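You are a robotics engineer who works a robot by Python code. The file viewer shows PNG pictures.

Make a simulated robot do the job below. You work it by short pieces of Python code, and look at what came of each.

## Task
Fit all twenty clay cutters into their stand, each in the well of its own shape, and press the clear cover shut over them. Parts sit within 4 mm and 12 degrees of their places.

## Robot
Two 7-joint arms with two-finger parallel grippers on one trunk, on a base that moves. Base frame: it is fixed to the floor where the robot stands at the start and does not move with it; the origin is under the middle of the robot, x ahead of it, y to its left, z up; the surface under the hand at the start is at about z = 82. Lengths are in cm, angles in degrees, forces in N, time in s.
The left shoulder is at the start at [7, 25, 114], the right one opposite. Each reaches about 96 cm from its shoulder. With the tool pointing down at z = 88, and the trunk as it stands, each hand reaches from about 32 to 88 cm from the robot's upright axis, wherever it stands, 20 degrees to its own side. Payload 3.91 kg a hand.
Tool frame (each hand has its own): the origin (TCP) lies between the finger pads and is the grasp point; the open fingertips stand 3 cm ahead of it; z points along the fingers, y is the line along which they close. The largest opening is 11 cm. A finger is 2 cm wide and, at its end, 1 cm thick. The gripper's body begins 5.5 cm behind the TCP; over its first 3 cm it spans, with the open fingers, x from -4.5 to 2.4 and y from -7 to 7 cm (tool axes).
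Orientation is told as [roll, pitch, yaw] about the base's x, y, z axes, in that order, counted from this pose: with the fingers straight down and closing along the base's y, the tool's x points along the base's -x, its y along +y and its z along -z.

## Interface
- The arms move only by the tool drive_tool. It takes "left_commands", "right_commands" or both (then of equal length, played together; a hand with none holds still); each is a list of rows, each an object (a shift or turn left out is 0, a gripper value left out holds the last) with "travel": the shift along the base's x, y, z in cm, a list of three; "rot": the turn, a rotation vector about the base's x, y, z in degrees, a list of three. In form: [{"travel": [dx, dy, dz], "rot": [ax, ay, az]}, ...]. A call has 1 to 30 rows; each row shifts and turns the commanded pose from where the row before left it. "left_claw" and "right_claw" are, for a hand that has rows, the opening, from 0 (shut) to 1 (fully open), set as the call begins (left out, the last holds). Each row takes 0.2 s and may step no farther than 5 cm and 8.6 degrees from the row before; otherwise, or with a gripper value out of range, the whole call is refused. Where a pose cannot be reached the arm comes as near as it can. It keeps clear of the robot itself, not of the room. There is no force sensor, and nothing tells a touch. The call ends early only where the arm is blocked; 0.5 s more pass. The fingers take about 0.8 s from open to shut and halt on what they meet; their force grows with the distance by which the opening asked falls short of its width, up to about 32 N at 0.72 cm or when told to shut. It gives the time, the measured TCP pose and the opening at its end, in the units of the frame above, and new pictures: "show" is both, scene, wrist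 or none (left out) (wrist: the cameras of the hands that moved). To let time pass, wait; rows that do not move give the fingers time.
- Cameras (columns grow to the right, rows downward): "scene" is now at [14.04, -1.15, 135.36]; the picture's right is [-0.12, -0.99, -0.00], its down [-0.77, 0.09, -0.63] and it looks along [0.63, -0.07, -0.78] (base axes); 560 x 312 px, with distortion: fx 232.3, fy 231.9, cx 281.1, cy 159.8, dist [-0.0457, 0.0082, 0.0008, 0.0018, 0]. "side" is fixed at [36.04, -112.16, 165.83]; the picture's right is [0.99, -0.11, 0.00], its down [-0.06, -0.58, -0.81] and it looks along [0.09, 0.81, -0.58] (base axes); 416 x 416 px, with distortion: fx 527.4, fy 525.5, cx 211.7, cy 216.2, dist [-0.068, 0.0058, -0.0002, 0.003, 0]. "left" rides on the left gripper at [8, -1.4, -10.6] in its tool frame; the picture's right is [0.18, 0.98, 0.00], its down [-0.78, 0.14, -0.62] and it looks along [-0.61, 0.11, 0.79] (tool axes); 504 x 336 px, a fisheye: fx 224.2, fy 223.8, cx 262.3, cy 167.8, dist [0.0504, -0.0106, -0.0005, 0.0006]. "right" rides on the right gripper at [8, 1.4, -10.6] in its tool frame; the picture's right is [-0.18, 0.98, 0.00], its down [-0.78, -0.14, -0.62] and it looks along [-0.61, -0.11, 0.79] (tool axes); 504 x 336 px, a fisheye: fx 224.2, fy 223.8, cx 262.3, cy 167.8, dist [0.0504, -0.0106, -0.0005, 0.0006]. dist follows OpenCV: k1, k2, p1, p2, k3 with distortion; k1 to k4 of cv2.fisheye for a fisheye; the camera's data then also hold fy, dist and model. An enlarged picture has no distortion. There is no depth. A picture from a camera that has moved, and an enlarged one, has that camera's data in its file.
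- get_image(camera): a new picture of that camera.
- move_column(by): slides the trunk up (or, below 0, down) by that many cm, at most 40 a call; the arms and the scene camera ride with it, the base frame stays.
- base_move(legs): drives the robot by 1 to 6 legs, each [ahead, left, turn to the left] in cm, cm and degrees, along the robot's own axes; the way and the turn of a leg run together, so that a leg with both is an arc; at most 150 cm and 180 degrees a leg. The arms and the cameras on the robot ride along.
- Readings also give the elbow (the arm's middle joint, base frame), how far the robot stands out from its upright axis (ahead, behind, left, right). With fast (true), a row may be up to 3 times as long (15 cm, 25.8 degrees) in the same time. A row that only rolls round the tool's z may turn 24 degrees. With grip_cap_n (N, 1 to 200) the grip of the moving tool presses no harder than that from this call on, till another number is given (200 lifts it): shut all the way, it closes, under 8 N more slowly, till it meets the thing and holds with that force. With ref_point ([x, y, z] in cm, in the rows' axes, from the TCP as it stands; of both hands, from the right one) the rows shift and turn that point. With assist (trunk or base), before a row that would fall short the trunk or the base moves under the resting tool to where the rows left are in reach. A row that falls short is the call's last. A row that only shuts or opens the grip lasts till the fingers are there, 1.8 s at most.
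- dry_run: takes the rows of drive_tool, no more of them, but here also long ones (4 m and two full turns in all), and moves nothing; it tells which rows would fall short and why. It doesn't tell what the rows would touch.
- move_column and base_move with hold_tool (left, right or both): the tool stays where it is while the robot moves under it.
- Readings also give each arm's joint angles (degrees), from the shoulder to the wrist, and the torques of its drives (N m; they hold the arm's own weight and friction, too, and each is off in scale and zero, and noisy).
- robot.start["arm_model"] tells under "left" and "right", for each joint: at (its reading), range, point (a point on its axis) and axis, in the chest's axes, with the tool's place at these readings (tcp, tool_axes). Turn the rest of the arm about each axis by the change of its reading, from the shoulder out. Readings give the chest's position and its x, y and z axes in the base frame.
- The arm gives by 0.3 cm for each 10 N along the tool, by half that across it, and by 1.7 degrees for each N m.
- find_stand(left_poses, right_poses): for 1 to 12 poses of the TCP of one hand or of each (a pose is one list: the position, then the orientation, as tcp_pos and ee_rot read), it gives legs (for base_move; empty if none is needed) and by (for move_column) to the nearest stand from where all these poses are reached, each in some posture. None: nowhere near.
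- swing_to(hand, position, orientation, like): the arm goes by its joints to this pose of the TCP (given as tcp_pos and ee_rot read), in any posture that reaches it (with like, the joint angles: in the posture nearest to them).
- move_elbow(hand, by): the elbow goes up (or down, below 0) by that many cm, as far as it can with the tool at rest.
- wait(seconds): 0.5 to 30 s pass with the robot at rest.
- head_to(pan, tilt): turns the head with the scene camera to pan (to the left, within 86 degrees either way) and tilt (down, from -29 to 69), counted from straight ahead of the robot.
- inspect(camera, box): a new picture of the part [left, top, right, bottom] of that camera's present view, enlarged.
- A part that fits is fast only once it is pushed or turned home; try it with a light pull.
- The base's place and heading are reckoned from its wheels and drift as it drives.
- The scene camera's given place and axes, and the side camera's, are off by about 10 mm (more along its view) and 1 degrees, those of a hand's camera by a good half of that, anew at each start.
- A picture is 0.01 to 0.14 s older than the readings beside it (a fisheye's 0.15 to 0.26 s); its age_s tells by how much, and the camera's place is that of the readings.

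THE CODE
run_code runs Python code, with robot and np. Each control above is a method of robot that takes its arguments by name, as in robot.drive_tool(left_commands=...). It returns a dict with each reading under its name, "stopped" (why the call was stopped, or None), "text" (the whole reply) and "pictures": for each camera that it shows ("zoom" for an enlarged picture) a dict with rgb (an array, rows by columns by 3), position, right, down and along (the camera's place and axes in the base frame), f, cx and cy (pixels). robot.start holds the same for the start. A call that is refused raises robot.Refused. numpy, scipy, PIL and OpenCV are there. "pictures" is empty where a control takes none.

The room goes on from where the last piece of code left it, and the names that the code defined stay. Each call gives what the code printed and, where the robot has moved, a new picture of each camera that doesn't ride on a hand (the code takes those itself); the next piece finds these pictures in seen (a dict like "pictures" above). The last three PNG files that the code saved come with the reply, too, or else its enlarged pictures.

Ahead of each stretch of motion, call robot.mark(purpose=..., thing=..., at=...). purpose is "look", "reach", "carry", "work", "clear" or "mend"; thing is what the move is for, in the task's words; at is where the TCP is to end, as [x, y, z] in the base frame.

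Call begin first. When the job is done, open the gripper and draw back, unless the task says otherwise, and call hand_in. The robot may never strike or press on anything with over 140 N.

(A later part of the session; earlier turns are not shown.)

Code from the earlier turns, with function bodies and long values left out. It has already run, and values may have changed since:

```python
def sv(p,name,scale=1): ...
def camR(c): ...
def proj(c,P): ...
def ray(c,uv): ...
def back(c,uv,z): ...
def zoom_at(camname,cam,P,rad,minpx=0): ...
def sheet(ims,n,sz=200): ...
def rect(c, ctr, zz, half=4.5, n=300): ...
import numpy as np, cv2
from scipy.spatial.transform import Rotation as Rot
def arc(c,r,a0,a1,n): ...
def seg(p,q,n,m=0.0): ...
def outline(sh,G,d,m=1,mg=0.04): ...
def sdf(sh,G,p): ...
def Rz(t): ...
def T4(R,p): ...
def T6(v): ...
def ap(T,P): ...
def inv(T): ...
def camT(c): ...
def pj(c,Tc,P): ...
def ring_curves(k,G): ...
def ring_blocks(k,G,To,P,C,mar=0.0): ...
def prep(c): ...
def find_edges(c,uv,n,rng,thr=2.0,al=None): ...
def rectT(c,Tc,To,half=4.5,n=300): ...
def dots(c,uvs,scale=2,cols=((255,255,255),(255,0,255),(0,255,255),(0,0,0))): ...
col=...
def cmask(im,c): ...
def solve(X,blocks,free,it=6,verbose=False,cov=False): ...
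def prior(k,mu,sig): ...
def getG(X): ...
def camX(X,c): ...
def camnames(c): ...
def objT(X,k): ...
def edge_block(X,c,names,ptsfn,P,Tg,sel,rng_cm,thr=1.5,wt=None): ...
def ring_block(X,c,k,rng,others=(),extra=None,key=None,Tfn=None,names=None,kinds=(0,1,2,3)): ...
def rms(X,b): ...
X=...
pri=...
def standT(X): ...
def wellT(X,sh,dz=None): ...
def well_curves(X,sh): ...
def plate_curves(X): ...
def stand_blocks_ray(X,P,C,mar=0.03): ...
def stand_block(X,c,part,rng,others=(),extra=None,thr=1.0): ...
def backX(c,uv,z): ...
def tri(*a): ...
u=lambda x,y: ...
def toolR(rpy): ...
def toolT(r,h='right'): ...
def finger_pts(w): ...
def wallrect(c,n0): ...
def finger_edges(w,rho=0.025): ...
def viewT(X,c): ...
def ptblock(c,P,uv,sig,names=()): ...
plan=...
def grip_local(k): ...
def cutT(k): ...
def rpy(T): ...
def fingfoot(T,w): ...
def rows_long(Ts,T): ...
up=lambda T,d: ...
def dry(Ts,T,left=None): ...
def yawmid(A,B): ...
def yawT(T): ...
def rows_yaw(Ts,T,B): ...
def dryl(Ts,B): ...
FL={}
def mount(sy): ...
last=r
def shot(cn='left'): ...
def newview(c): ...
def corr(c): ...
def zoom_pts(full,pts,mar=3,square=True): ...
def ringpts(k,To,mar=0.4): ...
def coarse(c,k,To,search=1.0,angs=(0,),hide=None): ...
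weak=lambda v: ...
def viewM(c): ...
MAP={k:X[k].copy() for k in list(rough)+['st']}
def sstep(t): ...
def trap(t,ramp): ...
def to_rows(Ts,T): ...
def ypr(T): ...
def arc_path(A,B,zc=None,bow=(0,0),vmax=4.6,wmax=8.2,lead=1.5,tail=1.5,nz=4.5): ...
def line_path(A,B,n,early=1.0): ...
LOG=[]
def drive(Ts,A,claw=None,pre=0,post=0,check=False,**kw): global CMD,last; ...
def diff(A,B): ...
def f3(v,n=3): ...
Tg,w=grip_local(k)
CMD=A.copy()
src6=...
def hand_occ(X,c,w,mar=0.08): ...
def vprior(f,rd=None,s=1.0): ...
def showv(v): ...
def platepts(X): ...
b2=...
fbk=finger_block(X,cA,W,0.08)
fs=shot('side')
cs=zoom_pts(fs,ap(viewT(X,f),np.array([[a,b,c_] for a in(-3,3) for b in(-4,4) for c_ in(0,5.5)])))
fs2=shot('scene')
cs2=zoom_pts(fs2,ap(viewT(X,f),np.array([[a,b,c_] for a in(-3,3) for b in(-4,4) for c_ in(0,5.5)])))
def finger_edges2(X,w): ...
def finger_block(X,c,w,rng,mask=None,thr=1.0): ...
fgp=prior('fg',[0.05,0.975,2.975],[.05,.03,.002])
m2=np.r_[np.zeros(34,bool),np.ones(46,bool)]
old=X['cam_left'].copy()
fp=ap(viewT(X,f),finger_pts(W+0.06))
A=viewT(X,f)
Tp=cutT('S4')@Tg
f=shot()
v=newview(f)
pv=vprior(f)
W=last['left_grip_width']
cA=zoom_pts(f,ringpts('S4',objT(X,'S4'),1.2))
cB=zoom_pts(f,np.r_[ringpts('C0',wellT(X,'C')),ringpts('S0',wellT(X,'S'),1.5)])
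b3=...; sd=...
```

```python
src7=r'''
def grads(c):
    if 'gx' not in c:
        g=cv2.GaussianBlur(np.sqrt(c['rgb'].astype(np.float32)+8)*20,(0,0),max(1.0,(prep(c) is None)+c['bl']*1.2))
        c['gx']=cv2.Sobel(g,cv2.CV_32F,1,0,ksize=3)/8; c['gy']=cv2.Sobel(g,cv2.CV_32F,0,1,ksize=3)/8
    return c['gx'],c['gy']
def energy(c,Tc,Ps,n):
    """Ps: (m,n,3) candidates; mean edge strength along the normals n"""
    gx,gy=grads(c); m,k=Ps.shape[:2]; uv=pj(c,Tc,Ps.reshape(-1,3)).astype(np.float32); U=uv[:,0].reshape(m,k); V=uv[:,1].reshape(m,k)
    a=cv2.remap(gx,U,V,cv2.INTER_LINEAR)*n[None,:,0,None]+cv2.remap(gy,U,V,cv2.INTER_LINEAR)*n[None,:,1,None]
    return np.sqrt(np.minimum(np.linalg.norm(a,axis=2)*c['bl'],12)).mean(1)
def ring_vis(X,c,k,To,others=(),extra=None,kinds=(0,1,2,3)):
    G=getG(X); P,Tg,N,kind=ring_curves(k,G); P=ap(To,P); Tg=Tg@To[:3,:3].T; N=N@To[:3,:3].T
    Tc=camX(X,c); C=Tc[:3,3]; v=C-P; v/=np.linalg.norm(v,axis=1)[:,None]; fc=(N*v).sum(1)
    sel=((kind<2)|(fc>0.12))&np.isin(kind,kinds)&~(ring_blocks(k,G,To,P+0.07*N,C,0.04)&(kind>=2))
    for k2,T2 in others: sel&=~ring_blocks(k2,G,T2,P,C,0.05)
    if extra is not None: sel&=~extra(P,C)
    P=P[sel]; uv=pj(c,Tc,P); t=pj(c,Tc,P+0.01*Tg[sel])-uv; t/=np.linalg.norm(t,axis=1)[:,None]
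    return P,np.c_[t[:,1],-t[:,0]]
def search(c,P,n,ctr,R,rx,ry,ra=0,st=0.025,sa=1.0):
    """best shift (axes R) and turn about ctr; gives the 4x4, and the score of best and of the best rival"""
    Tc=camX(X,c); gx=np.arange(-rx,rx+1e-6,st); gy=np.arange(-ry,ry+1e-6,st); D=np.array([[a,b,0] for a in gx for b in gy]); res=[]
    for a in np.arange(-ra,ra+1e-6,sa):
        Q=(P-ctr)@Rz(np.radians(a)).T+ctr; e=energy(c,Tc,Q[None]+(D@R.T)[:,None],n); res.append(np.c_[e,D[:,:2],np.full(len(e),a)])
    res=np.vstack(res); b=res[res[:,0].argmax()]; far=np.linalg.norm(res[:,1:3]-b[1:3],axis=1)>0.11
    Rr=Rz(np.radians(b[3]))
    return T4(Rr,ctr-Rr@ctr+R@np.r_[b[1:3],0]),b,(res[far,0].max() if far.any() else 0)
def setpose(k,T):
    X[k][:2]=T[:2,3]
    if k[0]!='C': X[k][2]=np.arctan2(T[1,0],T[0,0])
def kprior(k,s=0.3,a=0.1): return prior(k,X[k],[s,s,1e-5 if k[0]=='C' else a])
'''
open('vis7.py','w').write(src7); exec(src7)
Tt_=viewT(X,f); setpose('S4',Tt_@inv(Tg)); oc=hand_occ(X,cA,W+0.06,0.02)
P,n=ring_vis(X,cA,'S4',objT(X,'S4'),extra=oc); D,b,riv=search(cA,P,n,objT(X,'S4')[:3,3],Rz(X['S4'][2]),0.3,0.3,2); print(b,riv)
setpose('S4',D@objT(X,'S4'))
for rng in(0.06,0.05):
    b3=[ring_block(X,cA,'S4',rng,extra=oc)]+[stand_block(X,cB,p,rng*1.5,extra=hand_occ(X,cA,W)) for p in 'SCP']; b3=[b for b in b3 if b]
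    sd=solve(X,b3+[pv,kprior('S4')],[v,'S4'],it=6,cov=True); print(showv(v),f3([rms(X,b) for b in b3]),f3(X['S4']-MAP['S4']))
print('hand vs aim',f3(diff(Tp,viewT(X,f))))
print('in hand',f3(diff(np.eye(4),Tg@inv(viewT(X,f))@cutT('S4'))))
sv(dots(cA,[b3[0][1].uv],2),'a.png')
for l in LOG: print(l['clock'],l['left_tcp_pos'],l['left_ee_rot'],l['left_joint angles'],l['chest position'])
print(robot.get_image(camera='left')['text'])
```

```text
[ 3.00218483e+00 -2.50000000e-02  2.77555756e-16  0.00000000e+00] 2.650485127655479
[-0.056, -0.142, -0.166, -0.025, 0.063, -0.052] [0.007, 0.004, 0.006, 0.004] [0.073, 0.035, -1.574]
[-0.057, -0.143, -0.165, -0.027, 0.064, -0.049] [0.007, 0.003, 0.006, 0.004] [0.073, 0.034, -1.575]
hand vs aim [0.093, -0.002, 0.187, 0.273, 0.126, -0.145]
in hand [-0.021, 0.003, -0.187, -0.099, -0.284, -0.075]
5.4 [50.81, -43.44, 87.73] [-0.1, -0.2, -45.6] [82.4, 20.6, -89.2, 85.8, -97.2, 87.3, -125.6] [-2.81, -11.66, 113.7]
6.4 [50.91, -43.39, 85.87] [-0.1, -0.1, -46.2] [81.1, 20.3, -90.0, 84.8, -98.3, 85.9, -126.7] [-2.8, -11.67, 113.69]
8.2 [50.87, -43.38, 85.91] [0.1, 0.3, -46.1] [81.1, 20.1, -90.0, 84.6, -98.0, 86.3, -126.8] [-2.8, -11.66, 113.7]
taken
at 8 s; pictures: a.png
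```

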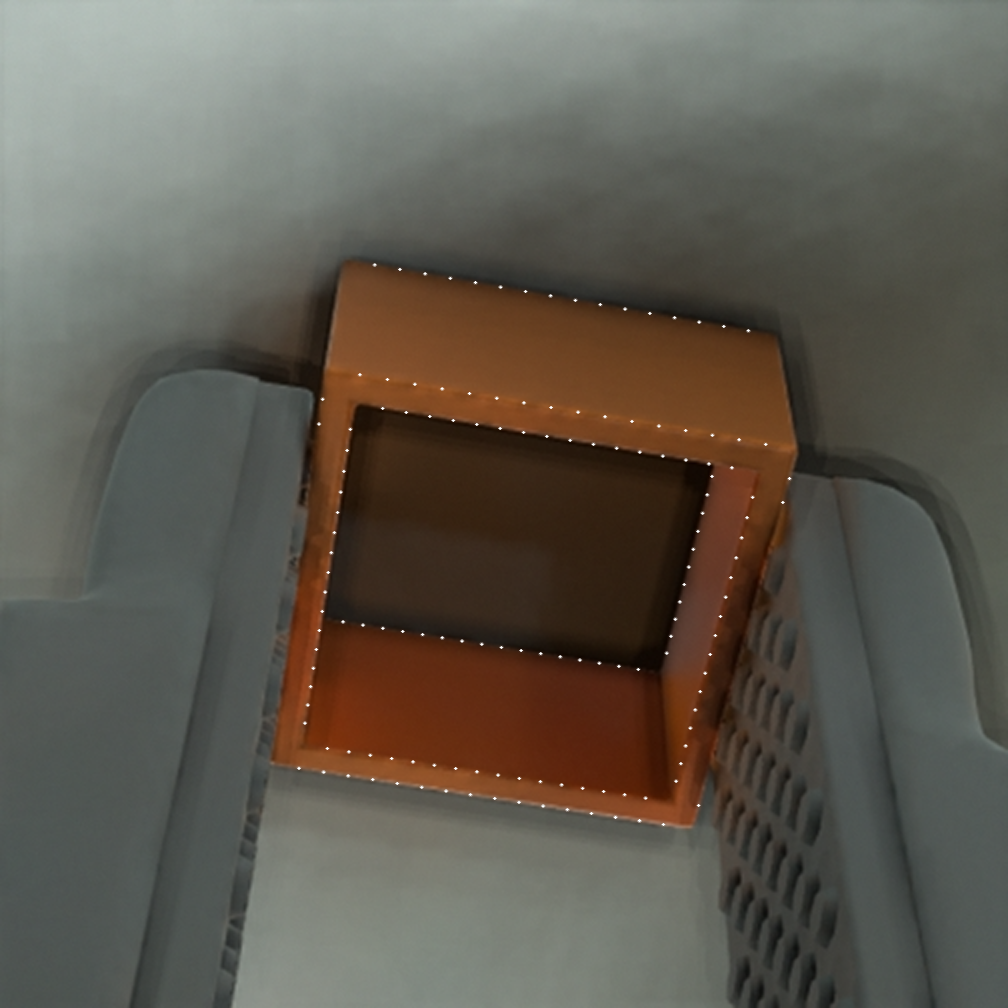

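```python
src8=r'''
placed=[]; HELD={}
def heldT(X,c): return viewT(X,c)@HELD['T']@T6(X['ih'])
def set_held(k,Tin): HELD.update(k=k,T=Tin.copy()); X['ih']=np.zeros(6)
def placedT(X,k):
    v=X['p'+k]; return wellT(X,k[0])@T4(Rz(v[2]),[v[0],v[1],0])
def stand_vis(X,c,part,others,extra):
    T=standT(X); P,Tg,N,kind=plate_curves(X) if part=='P' else well_curves(X,part); P=ap(T,P); Tg=Tg@T[:3,:3].T; N=N@T[:3,:3].T
    Tc=camX(X,c); C=Tc[:3,3]; v=C-P; v/=np.linalg.norm(v,axis=1)[:,None]; fc=(N*v).sum(1)
    sel=((kind==0)&((fc>0.15)|(fc<-0.02)))|((kind==1)&(fc>0.2))
    if part!='P': sel&=~stand_blocks_ray(X,P,C,0.08)
    G=getG(X)
    for k2,T2 in others: sel&=~ring_blocks(k2,G,T2,P,C,0.15)
    sel&=~extra(P,C); P=P[sel]; uv=pj(c,Tc,P); t=pj(c,Tc,P+0.01*Tg[sel])-uv; t/=np.linalg.norm(t,axis=1)[:,None]
    return P,np.c_[t[:,1],-t[:,0]]
def inimg(c,P,n):
    uv=pj(c,camX(X,c),P); H,W=c['rgb'].shape[:2]; m=(uv[:,0]>15)&(uv[:,1]>15)&(uv[:,0]<W-15)&(uv[:,1]<H-15); return P[m],n[m]
def shift_view(f,D):
    """the world looks moved by D: move the view by its inverse"""
    Mv=inv(D)@viewM(f); o=f['tcp']; X[f['view']][:]=np.r_[ap(Mv,o[None])[0]-o,Rot.from_matrix(Mv[:3,:3]).as_rotvec()]
def measure(sh,held=True,loose=(),quiet=False,png='a.png',srch=0.35):
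    f=shot(); v=newview(f); pv=vprior(f,s=1.5); W=last['left_grip_width']+0.06; G=getG(X); k=HELD.get('k') if held else None
    wp=lambda s,m:ringpts(s+'0',wellT(X,s),m)
    Z={sh:zoom_pts(f,np.r_[wp(sh,0.9),ringpts(k,heldT(X,f),0.4)] if held else wp(sh,0.9))}
    oc=hand_occ(X,f,W,0.25); C=camX(X,f)[:3,3]
    for s in 'SCHD':
        if s!=sh and (~oc(wp(s,0),C)).mean()>0.25:
            z=zoom_pts(f,wp(s,1.5))
            if z is not None and z['f']>120: Z[s]=z
    def rings(skip=None,withheld=True):
        o=[(j,placedT(X,j)) for j in placed if j!=skip]
        if held and withheld: o.append((k,heldT(X,f)))
        return o
    # coarse: the whole stand with what is in it
    gx=np.arange(-srch,srch+1e-6,0.035); D=np.array([[a,b,0] for a in gx for b in gx]); E=0; oc=hand_occ(X,f,W,0.3)
    for s,c in Z.items():
        L=[stand_vis(X,c,p,rings(),oc) for p in(s,'P')]
        L+=[ring_vis(X,c,j,placedT(X,j),rings(j),lambda P,C:oc(P,C)|stand_blocks_ray(X,P,C),kinds=(0,1)) for j in placed if j[0]==s and j not in loose]
        P,n=inimg(c,np.vstack([l[0] for l in L]),np.vstack([l[1] for l in L]))
        if len(P)>5: E=E+energy(c,camX(X,c),P[None]+D[:,None],n)*len(P)
    d=D[np.argmax(E)]; shift_view(f,T4(np.eye(3),d))
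    ih0=X['ih'].copy() if held else None; mine=[j for j in placed if j[0]==sh]; pp={j:X['p'+j].copy() for j in mine}
    def blocks(rng,dohold=True,domine=True):
        B=[]; oc=hand_occ(X,f,W,0.15); ex=lambda P,C:oc(P,C)|stand_blocks_ray(X,P,C)
        for s,c in Z.items():
            B+=[stand_block(X,c,p,rng*1.3,rings(),oc) for p in(s,'P')]
            for j in placed:
                if j[0]==s and (domine or j not in loose): B.append(ring_block(X,c,j,min(rng,0.06),rings(j),ex,Tfn=lambda X,j=j:placedT(X,j),names=['p'+j,'st'],kinds=(0,1)))
        if held and dohold:
            oc2=hand_occ(X,f,W,0.03); c=Z[sh]
            B.append(ring_block(X,c,k,min(rng,0.06),rings(None,False),lambda P,C:oc2(P,C)|stand_blocks_ray(X,P,C),Tfn=lambda X:heldT(X,c),names=['ih']))
        return [b for b in B if b]
    for rng in(0.1,0.07): solve(X,blocks(rng,False,False)+[pv],[v],it=4)
    c=Z[sh]; oc=hand_occ(X,f,W,0.1)
    for j in loose:
        P,n=ring_vis(X,c,j,placedT(X,j),rings(j),lambda P,C:oc(P,C)|stand_blocks_ray(X,P,C))
        if len(P)>10:
            Dj,b,riv=search(c,P,n,placedT(X,j)[:3,3],standT(X)[:3,:3],0.25,0.25,0 if sh=='C' else 4); Tn=inv(wellT(X,sh))@Dj@placedT(X,j)
            X['p'+j][:]=[Tn[0,3],Tn[1,3],np.arctan2(Tn[1,0],Tn[0,0])]
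            if np.abs(b[1:3]).max()>0.08 or riv>0.93*b[0]: print('  search',j,f3(b),round(riv,2))
    P=[pv]+[prior('p'+j,X['p'+j],np.array([1,1,1e-4 if sh=='C' else .5])*(0.1 if j in loose else 0.012)) for j in mine]; free=[v]+['p'+j for j in mine]
    if held: P.append(prior('ih',ih0,[.03,.03,.02,.008,.008,1e-5 if sh=='C' else .01])); free.append('ih')
    for rng in(0.06,0.05,0.045):
        B=blocks(rng); sd=solve(X,B+P,free,it=4,cov=True)
    out=dict(f=f,Z=Z,B=B,T=viewT(X,f),pv=pv,sd=sd)
    if held: out['H']=heldT(X,f); out['e']=diff(np.eye(4),inv(wellT(X,sh))@out['H'])
    if not quiet:
        print('  view',showv(v),'sd',f3(sd[v][:3]),'rms',round(np.median([rms(X,b) for b in B]),3),[(b[1].k,len(b[1].I),round(rms(X,b),3)) for b in B if b[1].c is c and b[1].k[0]!='w'])
        if held: print('  held vs well',f3(out['e']),'slip',f3(np.r_[X['ih'][:3],np.degrees(X['ih'][3:])],2))
        if mine: print('  nest',{j:f3(np.r_[X['p'+j][:2],np.degrees(X['p'+j][2])],2) for j in mine})
    if png: sv(dots(c,[b[1].uv for b in B if b[1].c is c],1.6),png)
    return out
def carry(k,A,hover=0.55,bow=None,fast=False):
    """A: tool pose now"""
    Tq=wellT(X,k[0])@inv(HELD['T']); G=getG(X); hz=(G['h'] if k[1]!='4' else X['sg'][1])+hover
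    B=up(Tq,hz); zc=max(B[2,3],Tq[2,3]+G['h']+0.5)+(1.8 if A[1,3]<0 else 3.0)
    Ts=arc_path(A,B,zc,bow if bow is not None else (0,0),**(dict(wmax=11) if fast else {}))
    robot.mark(purpose='carry',thing=name(k),at=f3(Tq[:3,3],1))
    drive(Ts,A,check=not fast,**(dict(fast=True) if fast else {})); return B
def name(k): return {'r':'red','o':'orange','y':'yellow','g':'green','b':'blue'}[col[k]]+' '+{'S':'square','C':'round','H':'heart','D':'drop'}[k[0]]+' clay cutter'
'''
open('vis8.py','w').write(src8); exec(src8)
A=viewT(X,f); set_held('S4',inv(A)@cutT('S4'))
B=carry('S4',A); print(last['clock'],last['left_grip_width'],last['chest position'])
m=measure('S'); print('hand vs aim',f3(diff(B,m['T']))); sv(m['f'],'b.png',2)
```

```text
10.5 2.75 [-2.77, -11.61, 113.7]
  view [-0.081, 0.125, -0.012, 0.091, 0.057, 0.051] sd [0.004, 0.005, 0.006] rms 0.003 [('S4', 143, 0.007)]
  held vs well [-0.105, 0.026, 1.111, -0.35, -0.277, 0.253] slip [-0.01, 0.0, 0.02, -0.25, -0.19, 0.07]
hand vs aim [-0.09, 0.061, -0.047, -0.121, -0.054, 0.181]
at 11 s; pictures: scene, side, a.png, b.png
```

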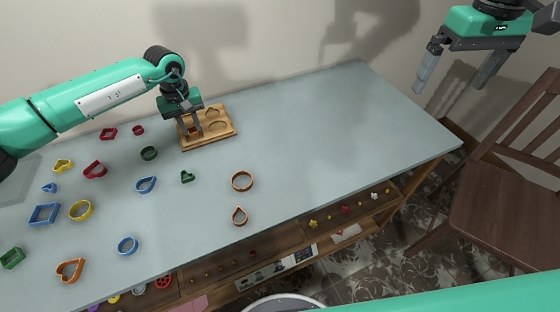

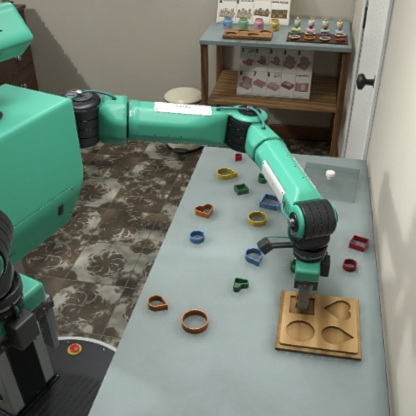

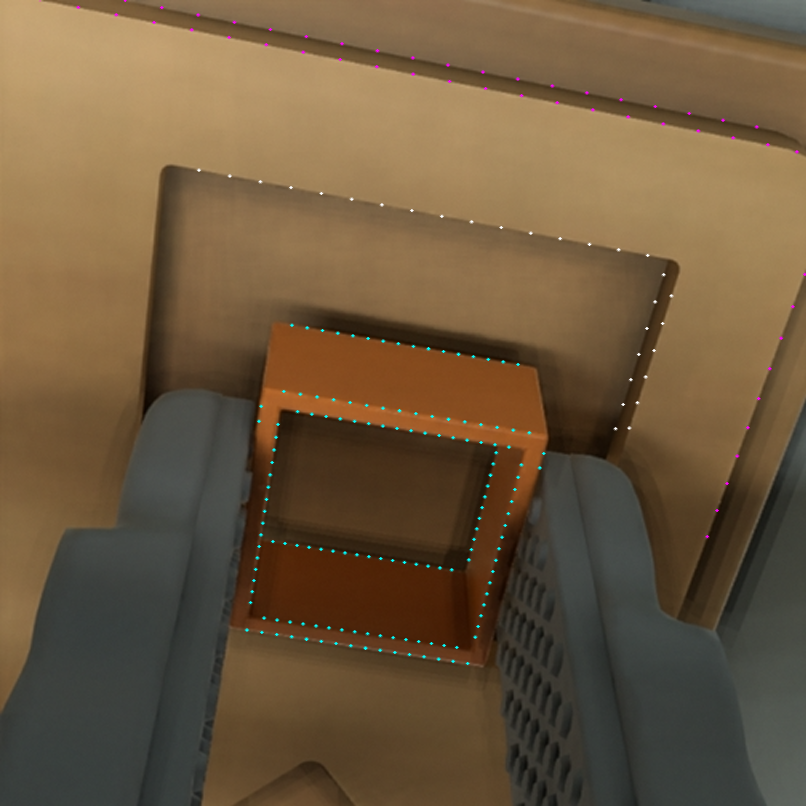

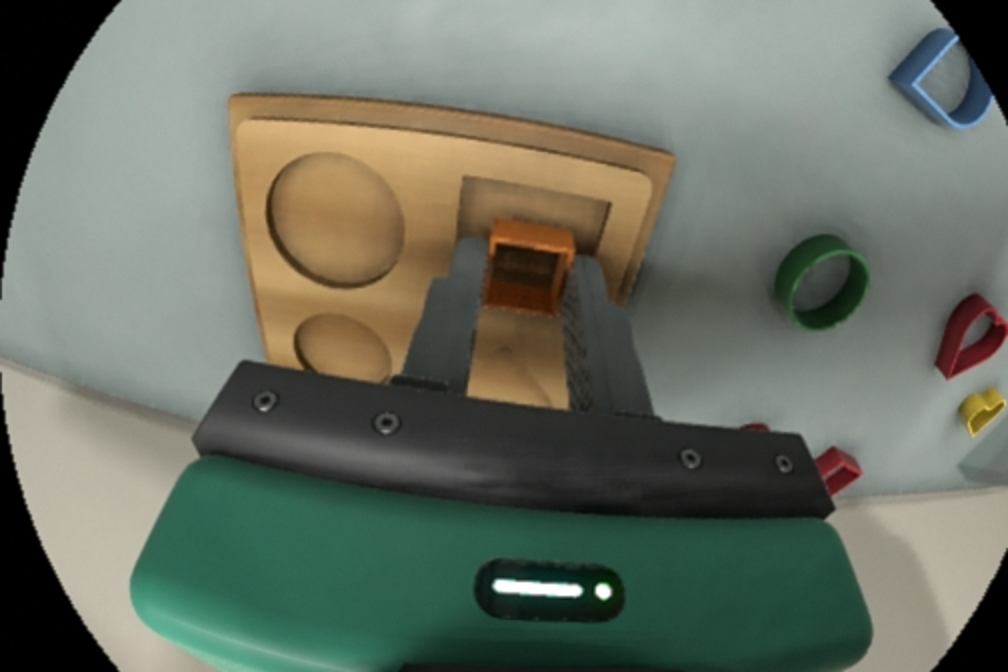

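```python
STEPS=[]
def step(m,zfoot,xy=(0,0),ang=0.0,n=3,early=0.7,gain=1.0,level=False,post=0,**kw):
    """move so that the held cutter's foot is zfoot over the well floor"""
    sh=HELD['k'][0]; Hn=m['H']; Wl=wellT(X,sh); e=m['e']
    rv=np.radians([-e[3]*level,-e[4]*level,0 if sh=='C' else (ang-e[5])*gain]); R=Wl[:3,:3]@Rot.from_rotvec(rv).as_matrix()@Wl[:3,:3].T
    d=Wl[:3,:3]@np.r_[(np.array(xy)-e[:2])*gain,zfoot-e[2]]
    Dm=T4(R,Hn[:3,3]+d-R@Hn[:3,3]); A=m['T']; B=Dm@A
    drive(line_path(A,B,n,early),A,post=post,**kw)
    m2=measure(sh); err=diff(inv(Wl)@Dm@Hn,inv(Wl)@m2['T']@inv(A)@Hn)
    STEPS.append((HELD['k'],f3(diff(inv(Wl)@Hn,inv(Wl)@Dm@Hn)),f3(err))); print('  asked',STEPS[-1][1],'miss',STEPS[-1][2])
    return m2
m=step(m,0.3)
```

```text
view [-0.156, -0.151, -0.054, -0.019, -0.038, 0.116] sd [0.004, 0.005, 0.006] rms 0.003 [('S4', 142, 0.006)]
  held vs well [-0.088, -0.036, 0.216, -0.408, -0.335, -0.474] slip [-0.01, -0.01, 0.03, -0.36, -0.22, -0.04]
  asked [0.105, -0.026, -0.811, -0.0, -0.0, -0.253] miss [-0.081, -0.028, -0.091, 0.058, -0.029, -0.365]
at 12 s; pictures: scene, side, a.png
```

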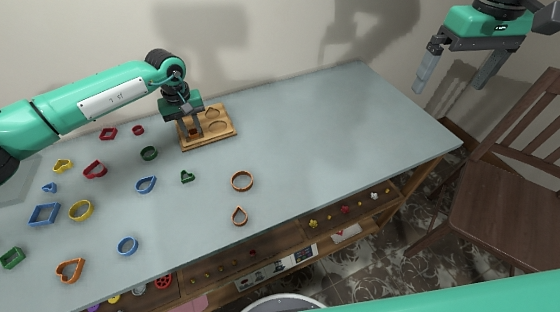

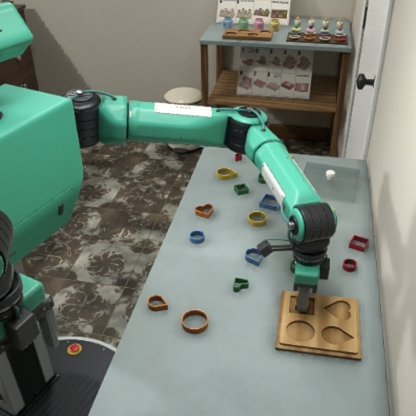

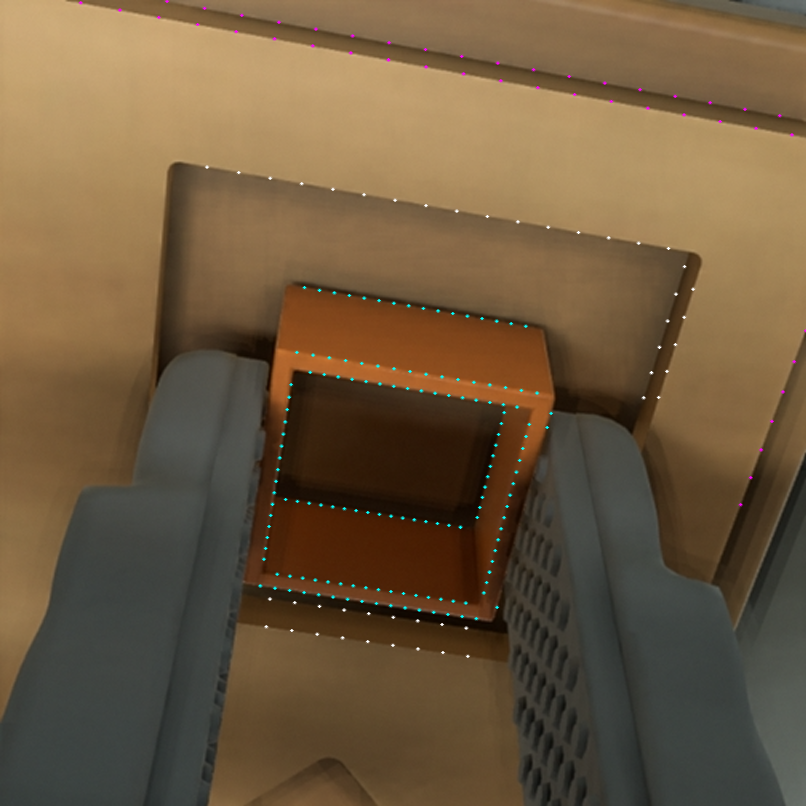

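```python
for l in LOG: print(l['clock'],l['left_tcp_pos'],l['left_ee_rot'],l['left_joint angles'],l['chest position'],l['left_joint torques'])
print('true-cmd',f3(diff(CMD,m['T'])),'true',f3(m['T'][:3,3]),f3(rpy(m['T'])))
print('read-true',f3(diff(m['T'],toolT(last,'left'))))
print(B[:3,3],rpy(B))
for vv in ['v3','v4','v5','v6']: print(vv,showv(vv))
```

```text
5.4 [50.81, -43.44, 87.73] [-0.1, -0.2, -45.6] [82.4, 20.6, -89.2, 85.8, -97.2, 87.3, -125.6] [-2.81, -11.66, 113.7] [30.38, -0.02, 12.49, -0.75, 0.31, 0.28, 0.01]
6.4 [50.91, -43.39, 85.87] [-0.1, -0.1, -46.2] [81.1, 20.3, -90.0, 84.8, -98.3, 85.9, -126.7] [-2.8, -11.67, 113.69] [29.93, -0.13, 11.97, -0.46, 0.19, 0.04, -0.11]
8.2 [50.87, -43.38, 85.91] [0.1, 0.3, -46.1] [81.1, 20.1, -90.0, 84.6, -98.0, 86.3, -126.8] [-2.8, -11.66, 113.7] [29.92, 0.67, 11.95, -1.15, 0.34, 0.14, 0.15]
10.5 [64.15, -32.39, 87.88] [-0.1, 0.2, -16.8] [81.8, 35.7, -87.2, 83.0, -96.3, 87.1, -114.8] [-2.77, -11.61, 113.7] [29.93, 0.21, 11.58, 0.19, 0.21, 0.0, -0.05]
11.6 [63.98, -32.3, 87.17] [0.0, 0.1, -17.3] [81.3, 35.6, -87.4, 82.7, -96.7, 86.5, -115.5] [-2.77, -11.61, 113.7] [29.31, 2.17, 12.33, -0.33, 0.27, 0.11, -0.09]
true-cmd [-0.212, 0.111, 0.098, -0.095, 0.019, -0.055] true [64.015, -32.396, 87.008] [0.057, 0.169, -17.255]
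read-true [-0.035, 0.096, 0.162, -0.075, -0.049, -0.045]
[ 64.10190244 -32.39473581  87.95653752] [  0.09893609   0.28349693 -16.81747866]
v3 [-0.077, -0.129, -0.109, -0.121, 0.027, -0.017]
v4 [-0.057, -0.143, -0.165, -0.027, 0.064, -0.049]
v5 [-0.081, 0.125, -0.012, 0.091, 0.057, 0.051]
v6 [-0.156, -0.151, -0.054, -0.019, -0.038, 0.116]
at 12 s; pictures: none, as the robot has not moved
```

```python
m=step(m,-0.02,n=2)
```

```text
view [-0.055, -0.103, 0.163, 0.009, -0.083, 0.109] sd [0.004, 0.005, 0.006] rms 0.004 [('S4', 141, 0.006)]
  held vs well [0.13, 0.08, 0.094, -0.374, -0.127, 0.098] slip [-0.02, -0.01, 0.04, -0.32, -0.13, 0.01]
  asked [0.088, 0.036, -0.236, 0.0, -0.0, 0.474] miss [0.142, 0.078, 0.101, -0.012, 0.115, 0.051]
at 12 s; pictures: scene, side, a.png
```

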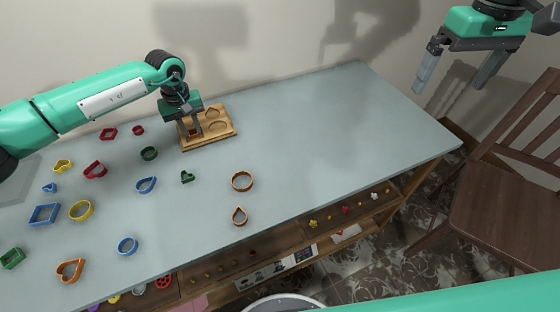

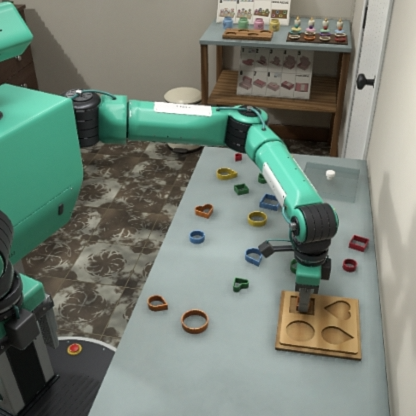

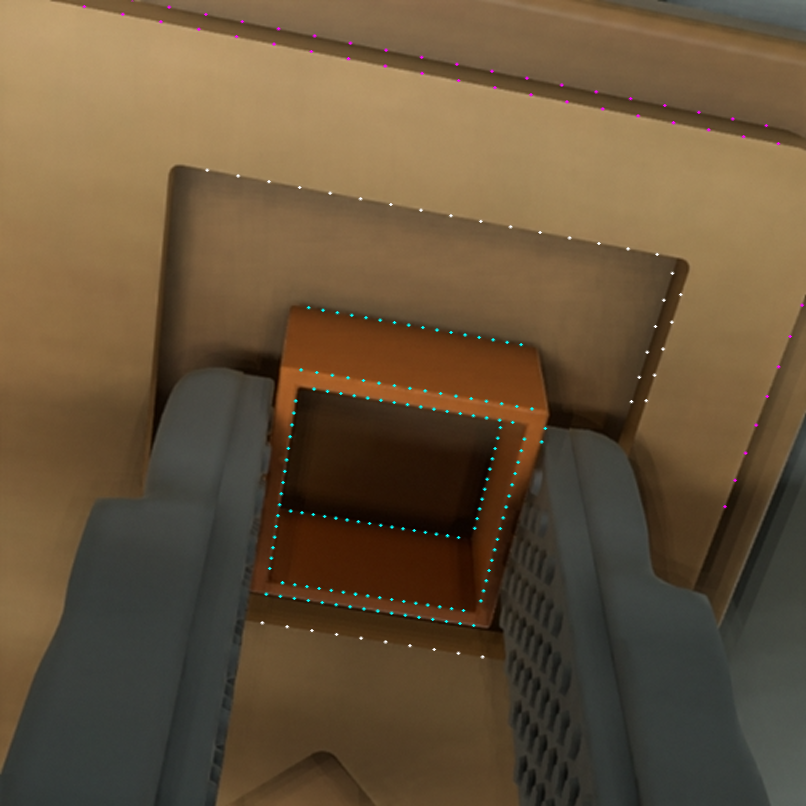

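```python
print(last['clock'],f3(diff(CMD,m['T'])),m['f']['age_s'])
m=measure('S',quiet=True); print(f3(diff(CMD,m['T'])),f3(m['e']),m['f']['age_s'],showv(m['f']['view']))
for dt in(0.5,1.0):
    last=robot.wait(seconds=dt); m=measure('S',quiet=True); print(last['clock'],f3(diff(CMD,m['T'])),f3(m['e']),showv(m['f']['view']),f3(diff(m['T'],toolT(last,'left'))),last['left_joint torques'])
```

```text
12.5 [-0.046, 0.143, 0.199, -0.073, 0.132, -0.003] 0.188
[-0.046, 0.144, 0.198, -0.078, 0.137, -0.004] [0.123, 0.078, 0.104, -0.408, -0.082, 0.077] 0.188 [-0.055, -0.102, 0.162, 0.005, -0.078, 0.108]
13.0 [-0.019, 0.171, 0.14, -0.054, 0.116, 0.002] [0.142, 0.112, 0.047, -0.361, -0.132, 0.082] [-0.025, -0.061, 0.11, 0.016, -0.069, 0.091] [0.107, -0.074, 0.016, -0.058, 0.044, -0.076] [30.02, 0.79, 11.8, 0.55, 0.1, 0.05, 0.08]
14.0 [-0.029, 0.152, 0.133, -0.108, 0.122, -0.028] [0.14, 0.092, 0.048, -0.395, -0.188, 0.068] [-0.024, -0.075, 0.092, -0.025, -0.064, 0.078] [0.117, -0.074, 0.033, -0.004, 0.038, -0.046] [29.26, 1.39, 12.07, -0.69, 0.2, 0.17, -0.03]
at 14 s; pictures: scene, side, a.png
```

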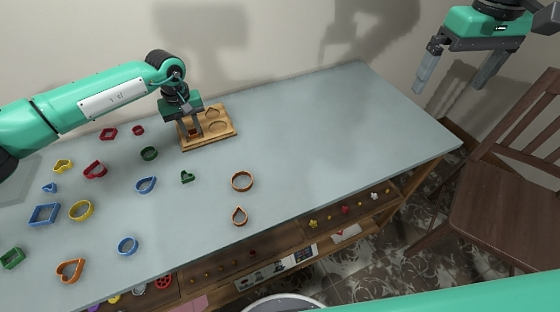

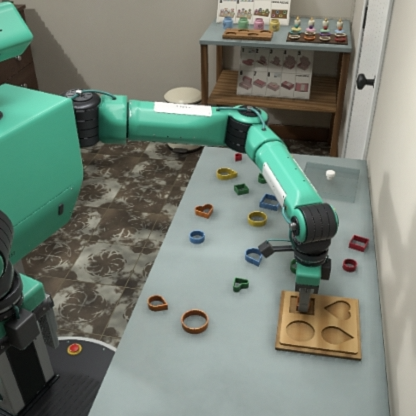

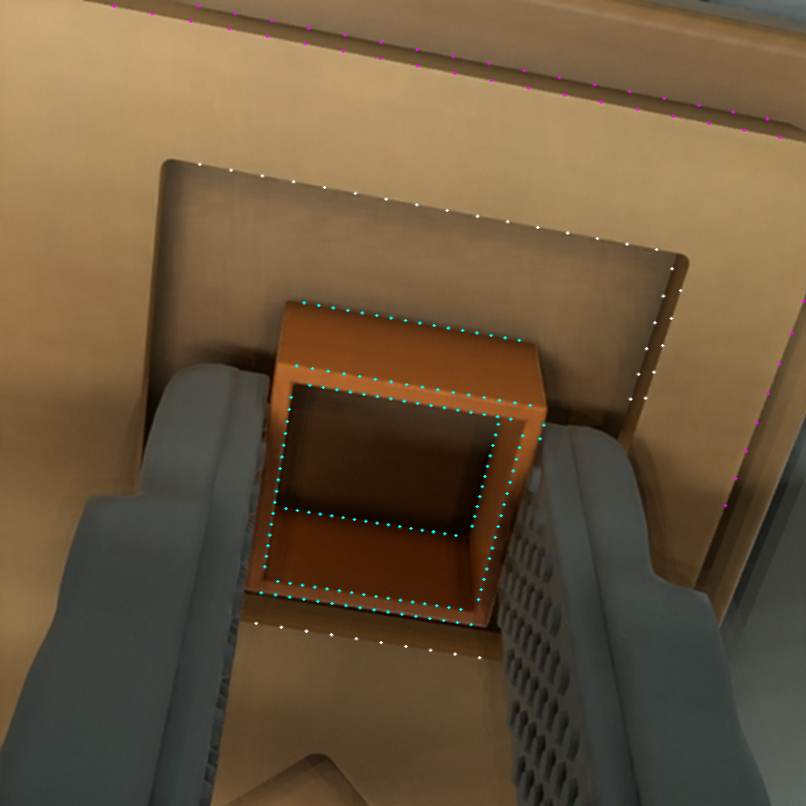

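```python
m=step(m,0.0,n=2,post=3); print(f3(diff(CMD,m['T'])))
```

```text
view [-0.105, -0.018, -0.092, -0.033, -0.031, 0.072] sd [0.003, 0.005, 0.006] rms 0.004 [('S4', 141, 0.006)]
  held vs well [-0.001, 0.046, 0.056, -0.306, -0.214, 0.059] slip [-0.03, -0.01, 0.06, -0.35, -0.15, -0.03]
  asked [-0.14, -0.092, -0.048, -0.0, -0.0, -0.068] miss [0.002, 0.05, 0.058, 0.125, -0.047, 0.093]
[-0.018, 0.191, 0.19, -0.003, 0.04, 0.066]
at 15 s; pictures: scene, side, a.png
```

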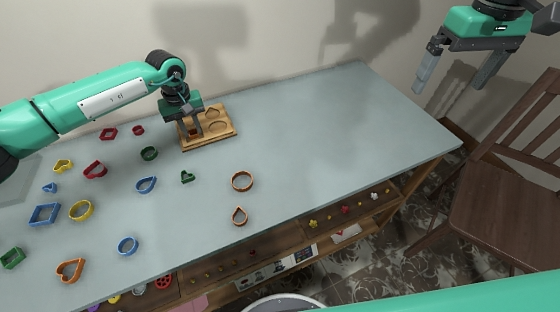

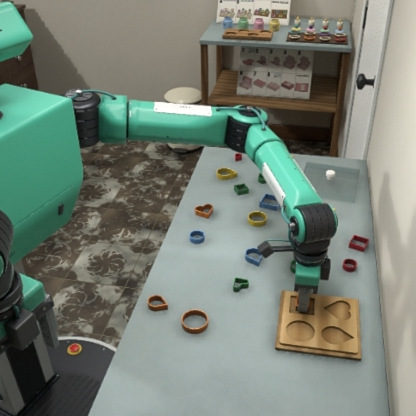

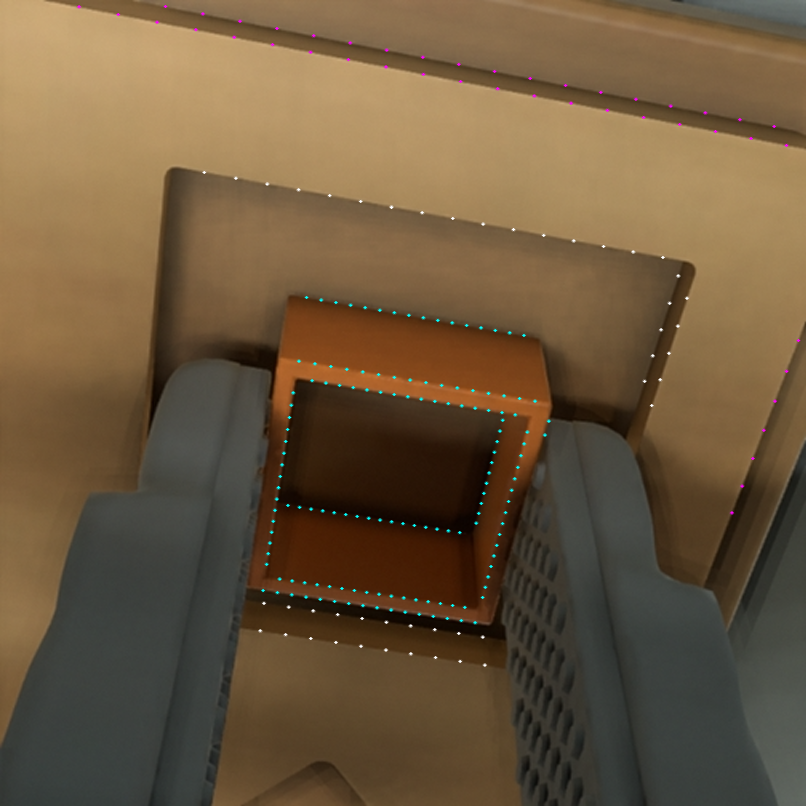

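```python
src8=src8.replace("P.append(prior('ih',ih0,[.03,.03,.02,.008,.008,1e-5 if sh=='C' else .01]))","P.append(prior('ih',np.zeros(6) if HELD.get('firm',1) else ih0,[.03,.03,.002 if HELD.get('firm',1) else .1,.005,.005,1e-5 if sh=='C' else .01]))").replace("placed=[]; HELD={}","")
exec(src8)
def release(m,op=0.9,rise=2.2):
    k=HELD['k']; sh=k[0]; e=m['e']; A=m['T']; B=up(A,rise)
    robot.mark(purpose='clear',thing=name(k),at=f3(B[:3,3],1))
    drive([],None,claw=grip_local(k)[1]+op,pre=1)
    drive(line_path(A,B,4),A,post=1)
    X['p'+k]=np.array([e[0],e[1],0 if sh=='C' else np.radians(e[5])]); placed.append(k); HELD.clear()
    return measure(sh,held=False,loose=[j for j in placed if j[0]==sh])
m=release(m); print(last['clock'],last['left_grip_width'],f3(diff(CMD,m['T'])))
```

```text
view [-0.098, -0.075, 0.098, 0.073, -0.053, -0.001] sd [0.003, 0.004, 0.005] rms 0.004 [('S4', 112, 0.007)]
  nest {'S4': [0.02, 0.05, 0.19]}
17.4 3.66 [-0.006, 0.08, 0.009, 0.053, 0.106, 0.028]
at 17 s; pictures: scene, side, a.png
```

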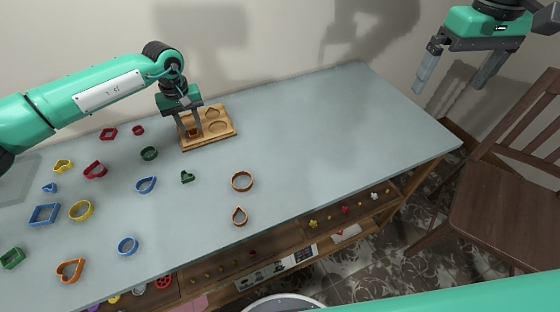

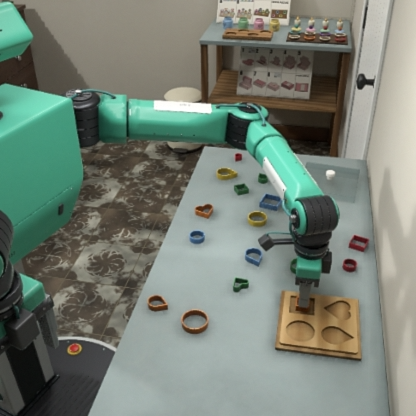

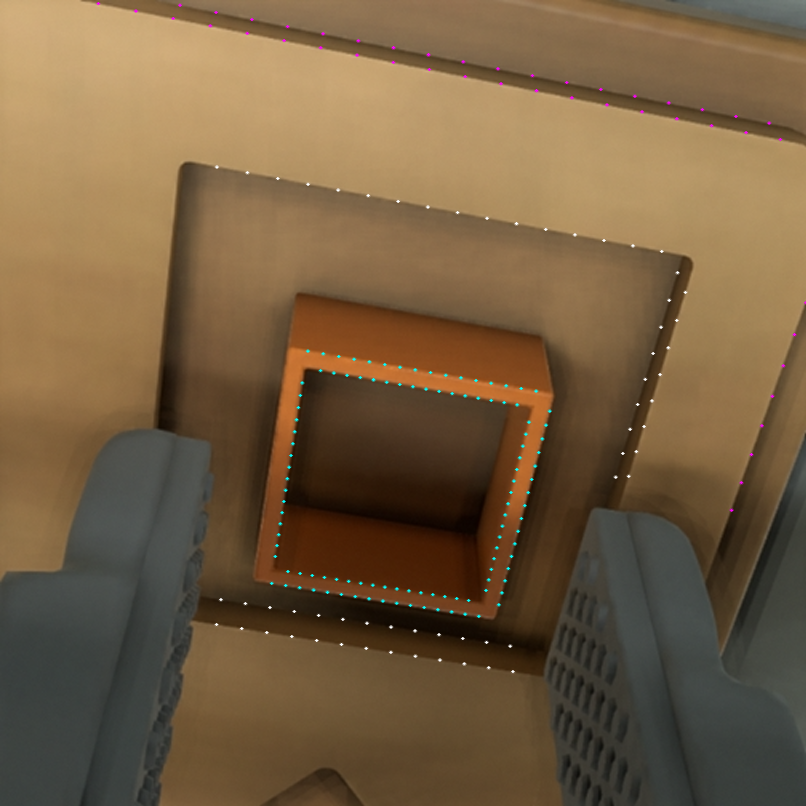

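```python
src9=r'''
def look_table(k,hold=False,png='a.png',nn=3):
    f=shot(); v=newview(f); pv=vprior(f,s=1.5); W=last['left_grip_width']+0.06
    C=camX(X,f)[:3,3]; oc=hand_occ(X,f,W,0.3); Z={k:zoom_pts(f,ringpts(k,cutT(k),1.0))}; cand=[]
    for j in plan:
        if j==k or j in placed: continue
        P=ringpts(j,objT(X,j),0); uv=proj(corr(f),P); q=(P-C)@camX(X,f)[:3,2]/np.linalg.norm(P-C,axis=1)
        if oc(P,C).mean()<0.2 and q.min()>0.45 and (uv[:,1]>8).all() and (uv[:,1]<325).all(): cand.append((np.linalg.norm(X[j][:2]-X[k][:2]),j))
    for _,j in sorted(cand)[:nn]:
        z=zoom_pts(f,ringpts(j,objT(X,j),1.0))
        if z is not None: Z[j]=z
    ref=[j for j in Z if not(hold and j==k)]
    if ref:
        gx=np.arange(-.4,.41,0.03); D=np.array([[a,b,0] for a in gx for b in gx]); E=0
        for j in ref:
            P,n=inimg(Z[j],*ring_vis(X,Z[j],j,objT(X,j),extra=oc))
            if len(P)>5: E=E+energy(Z[j],camX(X,f),P[None]+D[:,None],n)*len(P)
        shift_view(f,T4(np.eye(3),D[np.argmax(E)]))
        for rng in(0.08,0.06):
            oc=hand_occ(X,f,W,0.1); B=[b for b in [ring_block(X,Z[j],j,rng,extra=oc) for j in ref] if b]; solve(X,B+[pv],[v],it=4)
    free=[v]; PR=[pv]; k0=X[k].copy()
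    if hold:
        Tg=grip_local(k)[0]; T=viewT(X,f)@inv(Tg); old=cutT(k); T=T4(old[:3,:3] if k[0]=='D' else Rz(np.arctan2(T[1,0],T[0,0])),old[:3,3])
        ty=viewT(X,f)[:3,1]; off=((T@Tg)[:3,3]-viewT(X,f)[:3,3])@ty; T[:2,3]-=off*ty[:2]; setpose(k,T)
        oc=hand_occ(X,f,W,0.02); P,n=ring_vis(X,Z[k],k,objT(X,k),extra=oc); yaw=np.arctan2(ty[1],ty[0])-np.pi/2
        Dk,b,riv=search(Z[k],P,n,(cutT(k)@Tg)[:3,3]*[1,1,0]+[0,0,X['zt'][0]],Rz(yaw),0.35,0.075,0 if k[0]=='C' else 6); setpose(k,Dk@objT(X,k))
        if riv>0.93*b[0] or abs(b[1])>0.15 or abs(b[3])>2: print('  search',f3(b),round(riv,2))
        free.append(k); PR.append(kprior(k))
    for rng in(0.06,0.05):
        oc=hand_occ(X,f,W,0.03 if hold else 0.1); B=[b for b in [ring_block(X,Z[j],j,rng,extra=oc) for j in Z] if b]; sd=solve(X,B+PR,free,it=5,cov=True)
    print('  view',showv(v),[(b[1].k,len(b[1].I),round(rms(X,b),3)) for b in B])
    if png: sv(dots(Z[k],[B[0][1].uv],1.6),png)
    return dict(f=f,T=viewT(X,f),B=B,pv=pv,Z=Z)
def reach(k,A,bow=(0,0),fast=False,op=1.7):
    Tg,w=grip_local(k); Tp=cutT(k)@Tg; B=up(Tp,1.9); zc=X['zt'][0]+(9.5 if Tp[1,3]>0 else 8.7)
    Ts=arc_path(A,B,zc,bow,lead=0.7,**(dict(wmax=11) if fast else {}))
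    robot.mark(purpose='reach',thing=name(k),at=f3(Tp[:3,3],1))
    drive(Ts,A,claw=w+op,post=2,check=not fast,**(dict(fast=True) if fast else {}))
    g=look_table(k); print('  hand vs aim',f3(diff(B,g['T'])),last['left_joint angles']); return g
def grasp(k,g):
    Tg,w=grip_local(k); Tp=cutT(k)@Tg
    drive(line_path(g['T'],Tp,4,0.75),g['T'])
    drive([],None,claw=0,pre=1,grip_cap_n=10)
    g=look_table(k,hold=True); set_held(k,inv(g['T'])@cutT(k))
    print('  width',last['left_grip_width'],'of',round(w,2),'hand vs aim',f3(diff(Tp,g['T'])),'in hand',f3(diff(np.eye(4),Tg@HELD['T'])))
    assert abs(last['left_grip_width']-w)<0.25
    return g
'''
open('vis9.py','w').write(src9); exec(src9)
TIP=0.77
g=reach('S3',m['T']); sv(g['f'],'b.png',2)
```

```text
view [-0.213, 0.103, -0.137, -0.115, 0.384, 0.012] [('S3', 134, 0.011), ('D0', 93, 0.025), ('C1', 174, 0.019), ('H0', 176, 0.021)]
  hand vs aim [-0.078, 0.078, -0.037, -0.421, 0.125, -0.153] [76.5, 105.4, -91.2, 116.9, -93.3, 75.3, -120.2]
at 22 s; pictures: scene, side, a.png, b.png
```

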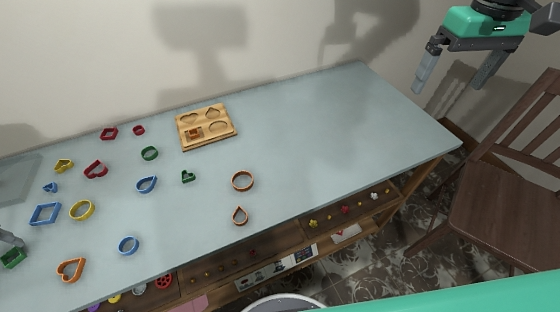

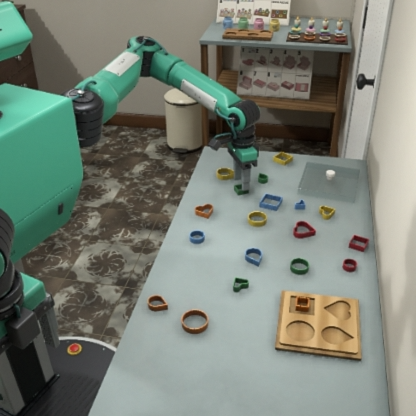

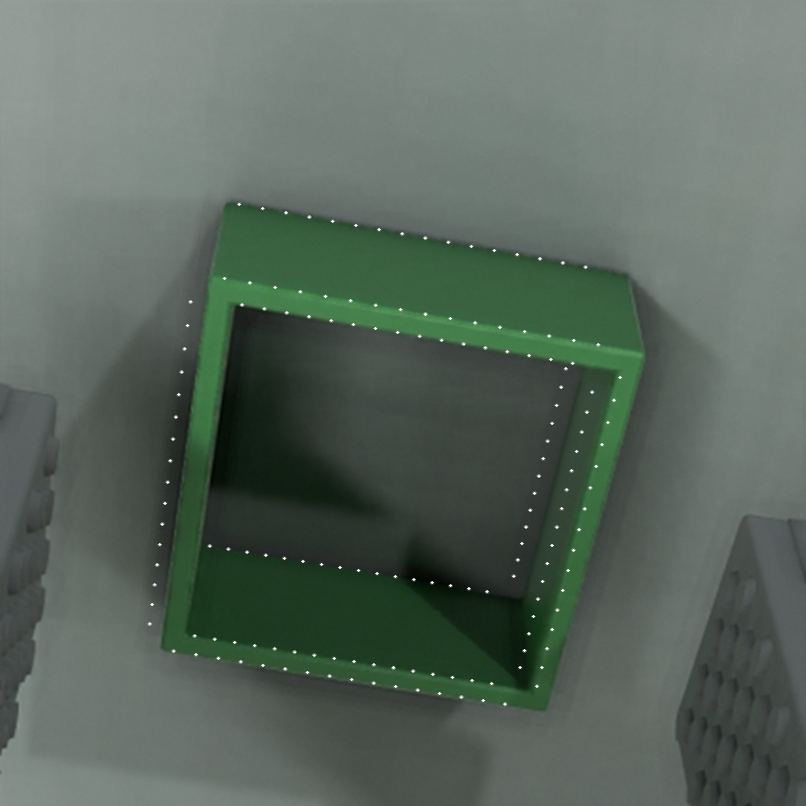

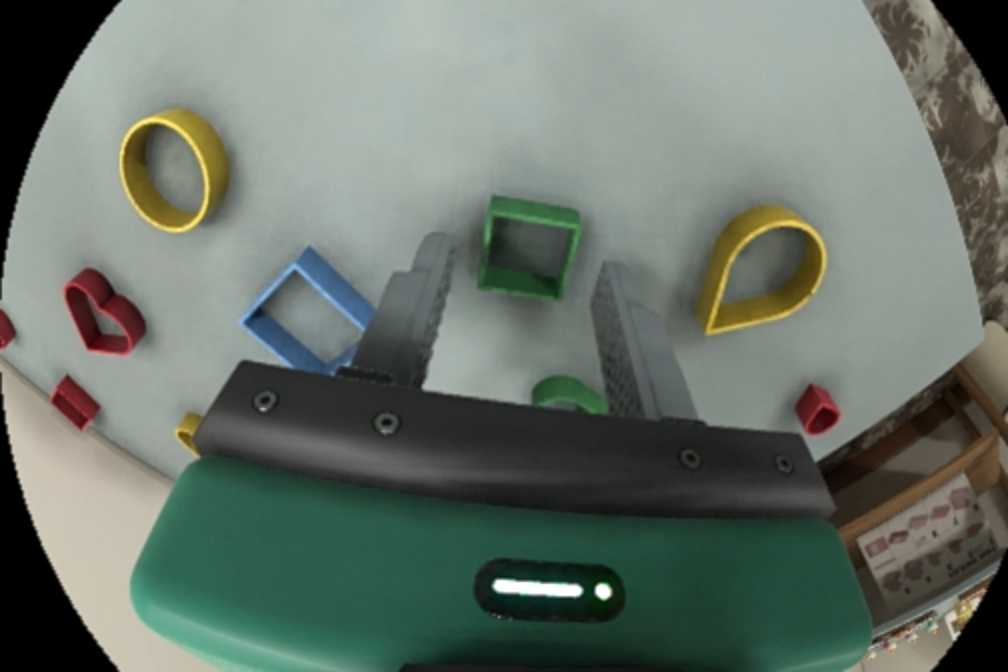

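```python
a=src9.index("        gx=np.arange(-.4"); b=src9.index("        for rng in(0.08,0.06):")
src9=src9[:a]+'''        PB=[]; oc=hand_occ(X,f,W,0.3)
        for j in ref:
            P,n=inimg(Z[j],*ring_vis(X,Z[j],j,objT(X,j),extra=oc))
            if len(P)<30: continue
            ctr=objT(X,j)[:3,3]+[0,0,1.2]; Dj,b,riv=search(Z[j],P,n,ctr,np.eye(3),0.6,0.6,0,0.03)
            uv=pj(Z[j],camX(X,f),ap(Dj,ctr[None])); sg=Z[j]['f']/((ctr-C)@camX(X,f)[:3,2])*0.025
            bb=ptblock(Z[j],ctr[None],uv,sg); PB.append((bb[0],bb[1],2.0,1))
        solve(X,PB+[pv],[v],it=12)
'''+src9[b:]
exec(src9)
src8=src8.replace("D=np.array([[a,b,0] for a in gx for b in gx]); E=0","D=np.array([[a,b,z_] for a in gx for b in gx for z_ in np.arange(-.24,.25,.06)]); E=0")
exec(src8)
g=look_table('S3'); print(f3(diff(up(cutT('S3')@grip_local('S3')[0],1.9),g['T'])))
```

```text
view [-0.162, -0.021, -0.237, -0.022, 0.104, 0.049] [('S3', 157, 0.011), ('D0', 182, 0.014), ('C1', 178, 0.007), ('H0', 175, 0.013)]
[-0.028, -0.046, -0.137, -0.327, -0.155, -0.116]
at 22 s; pictures: a.png
```

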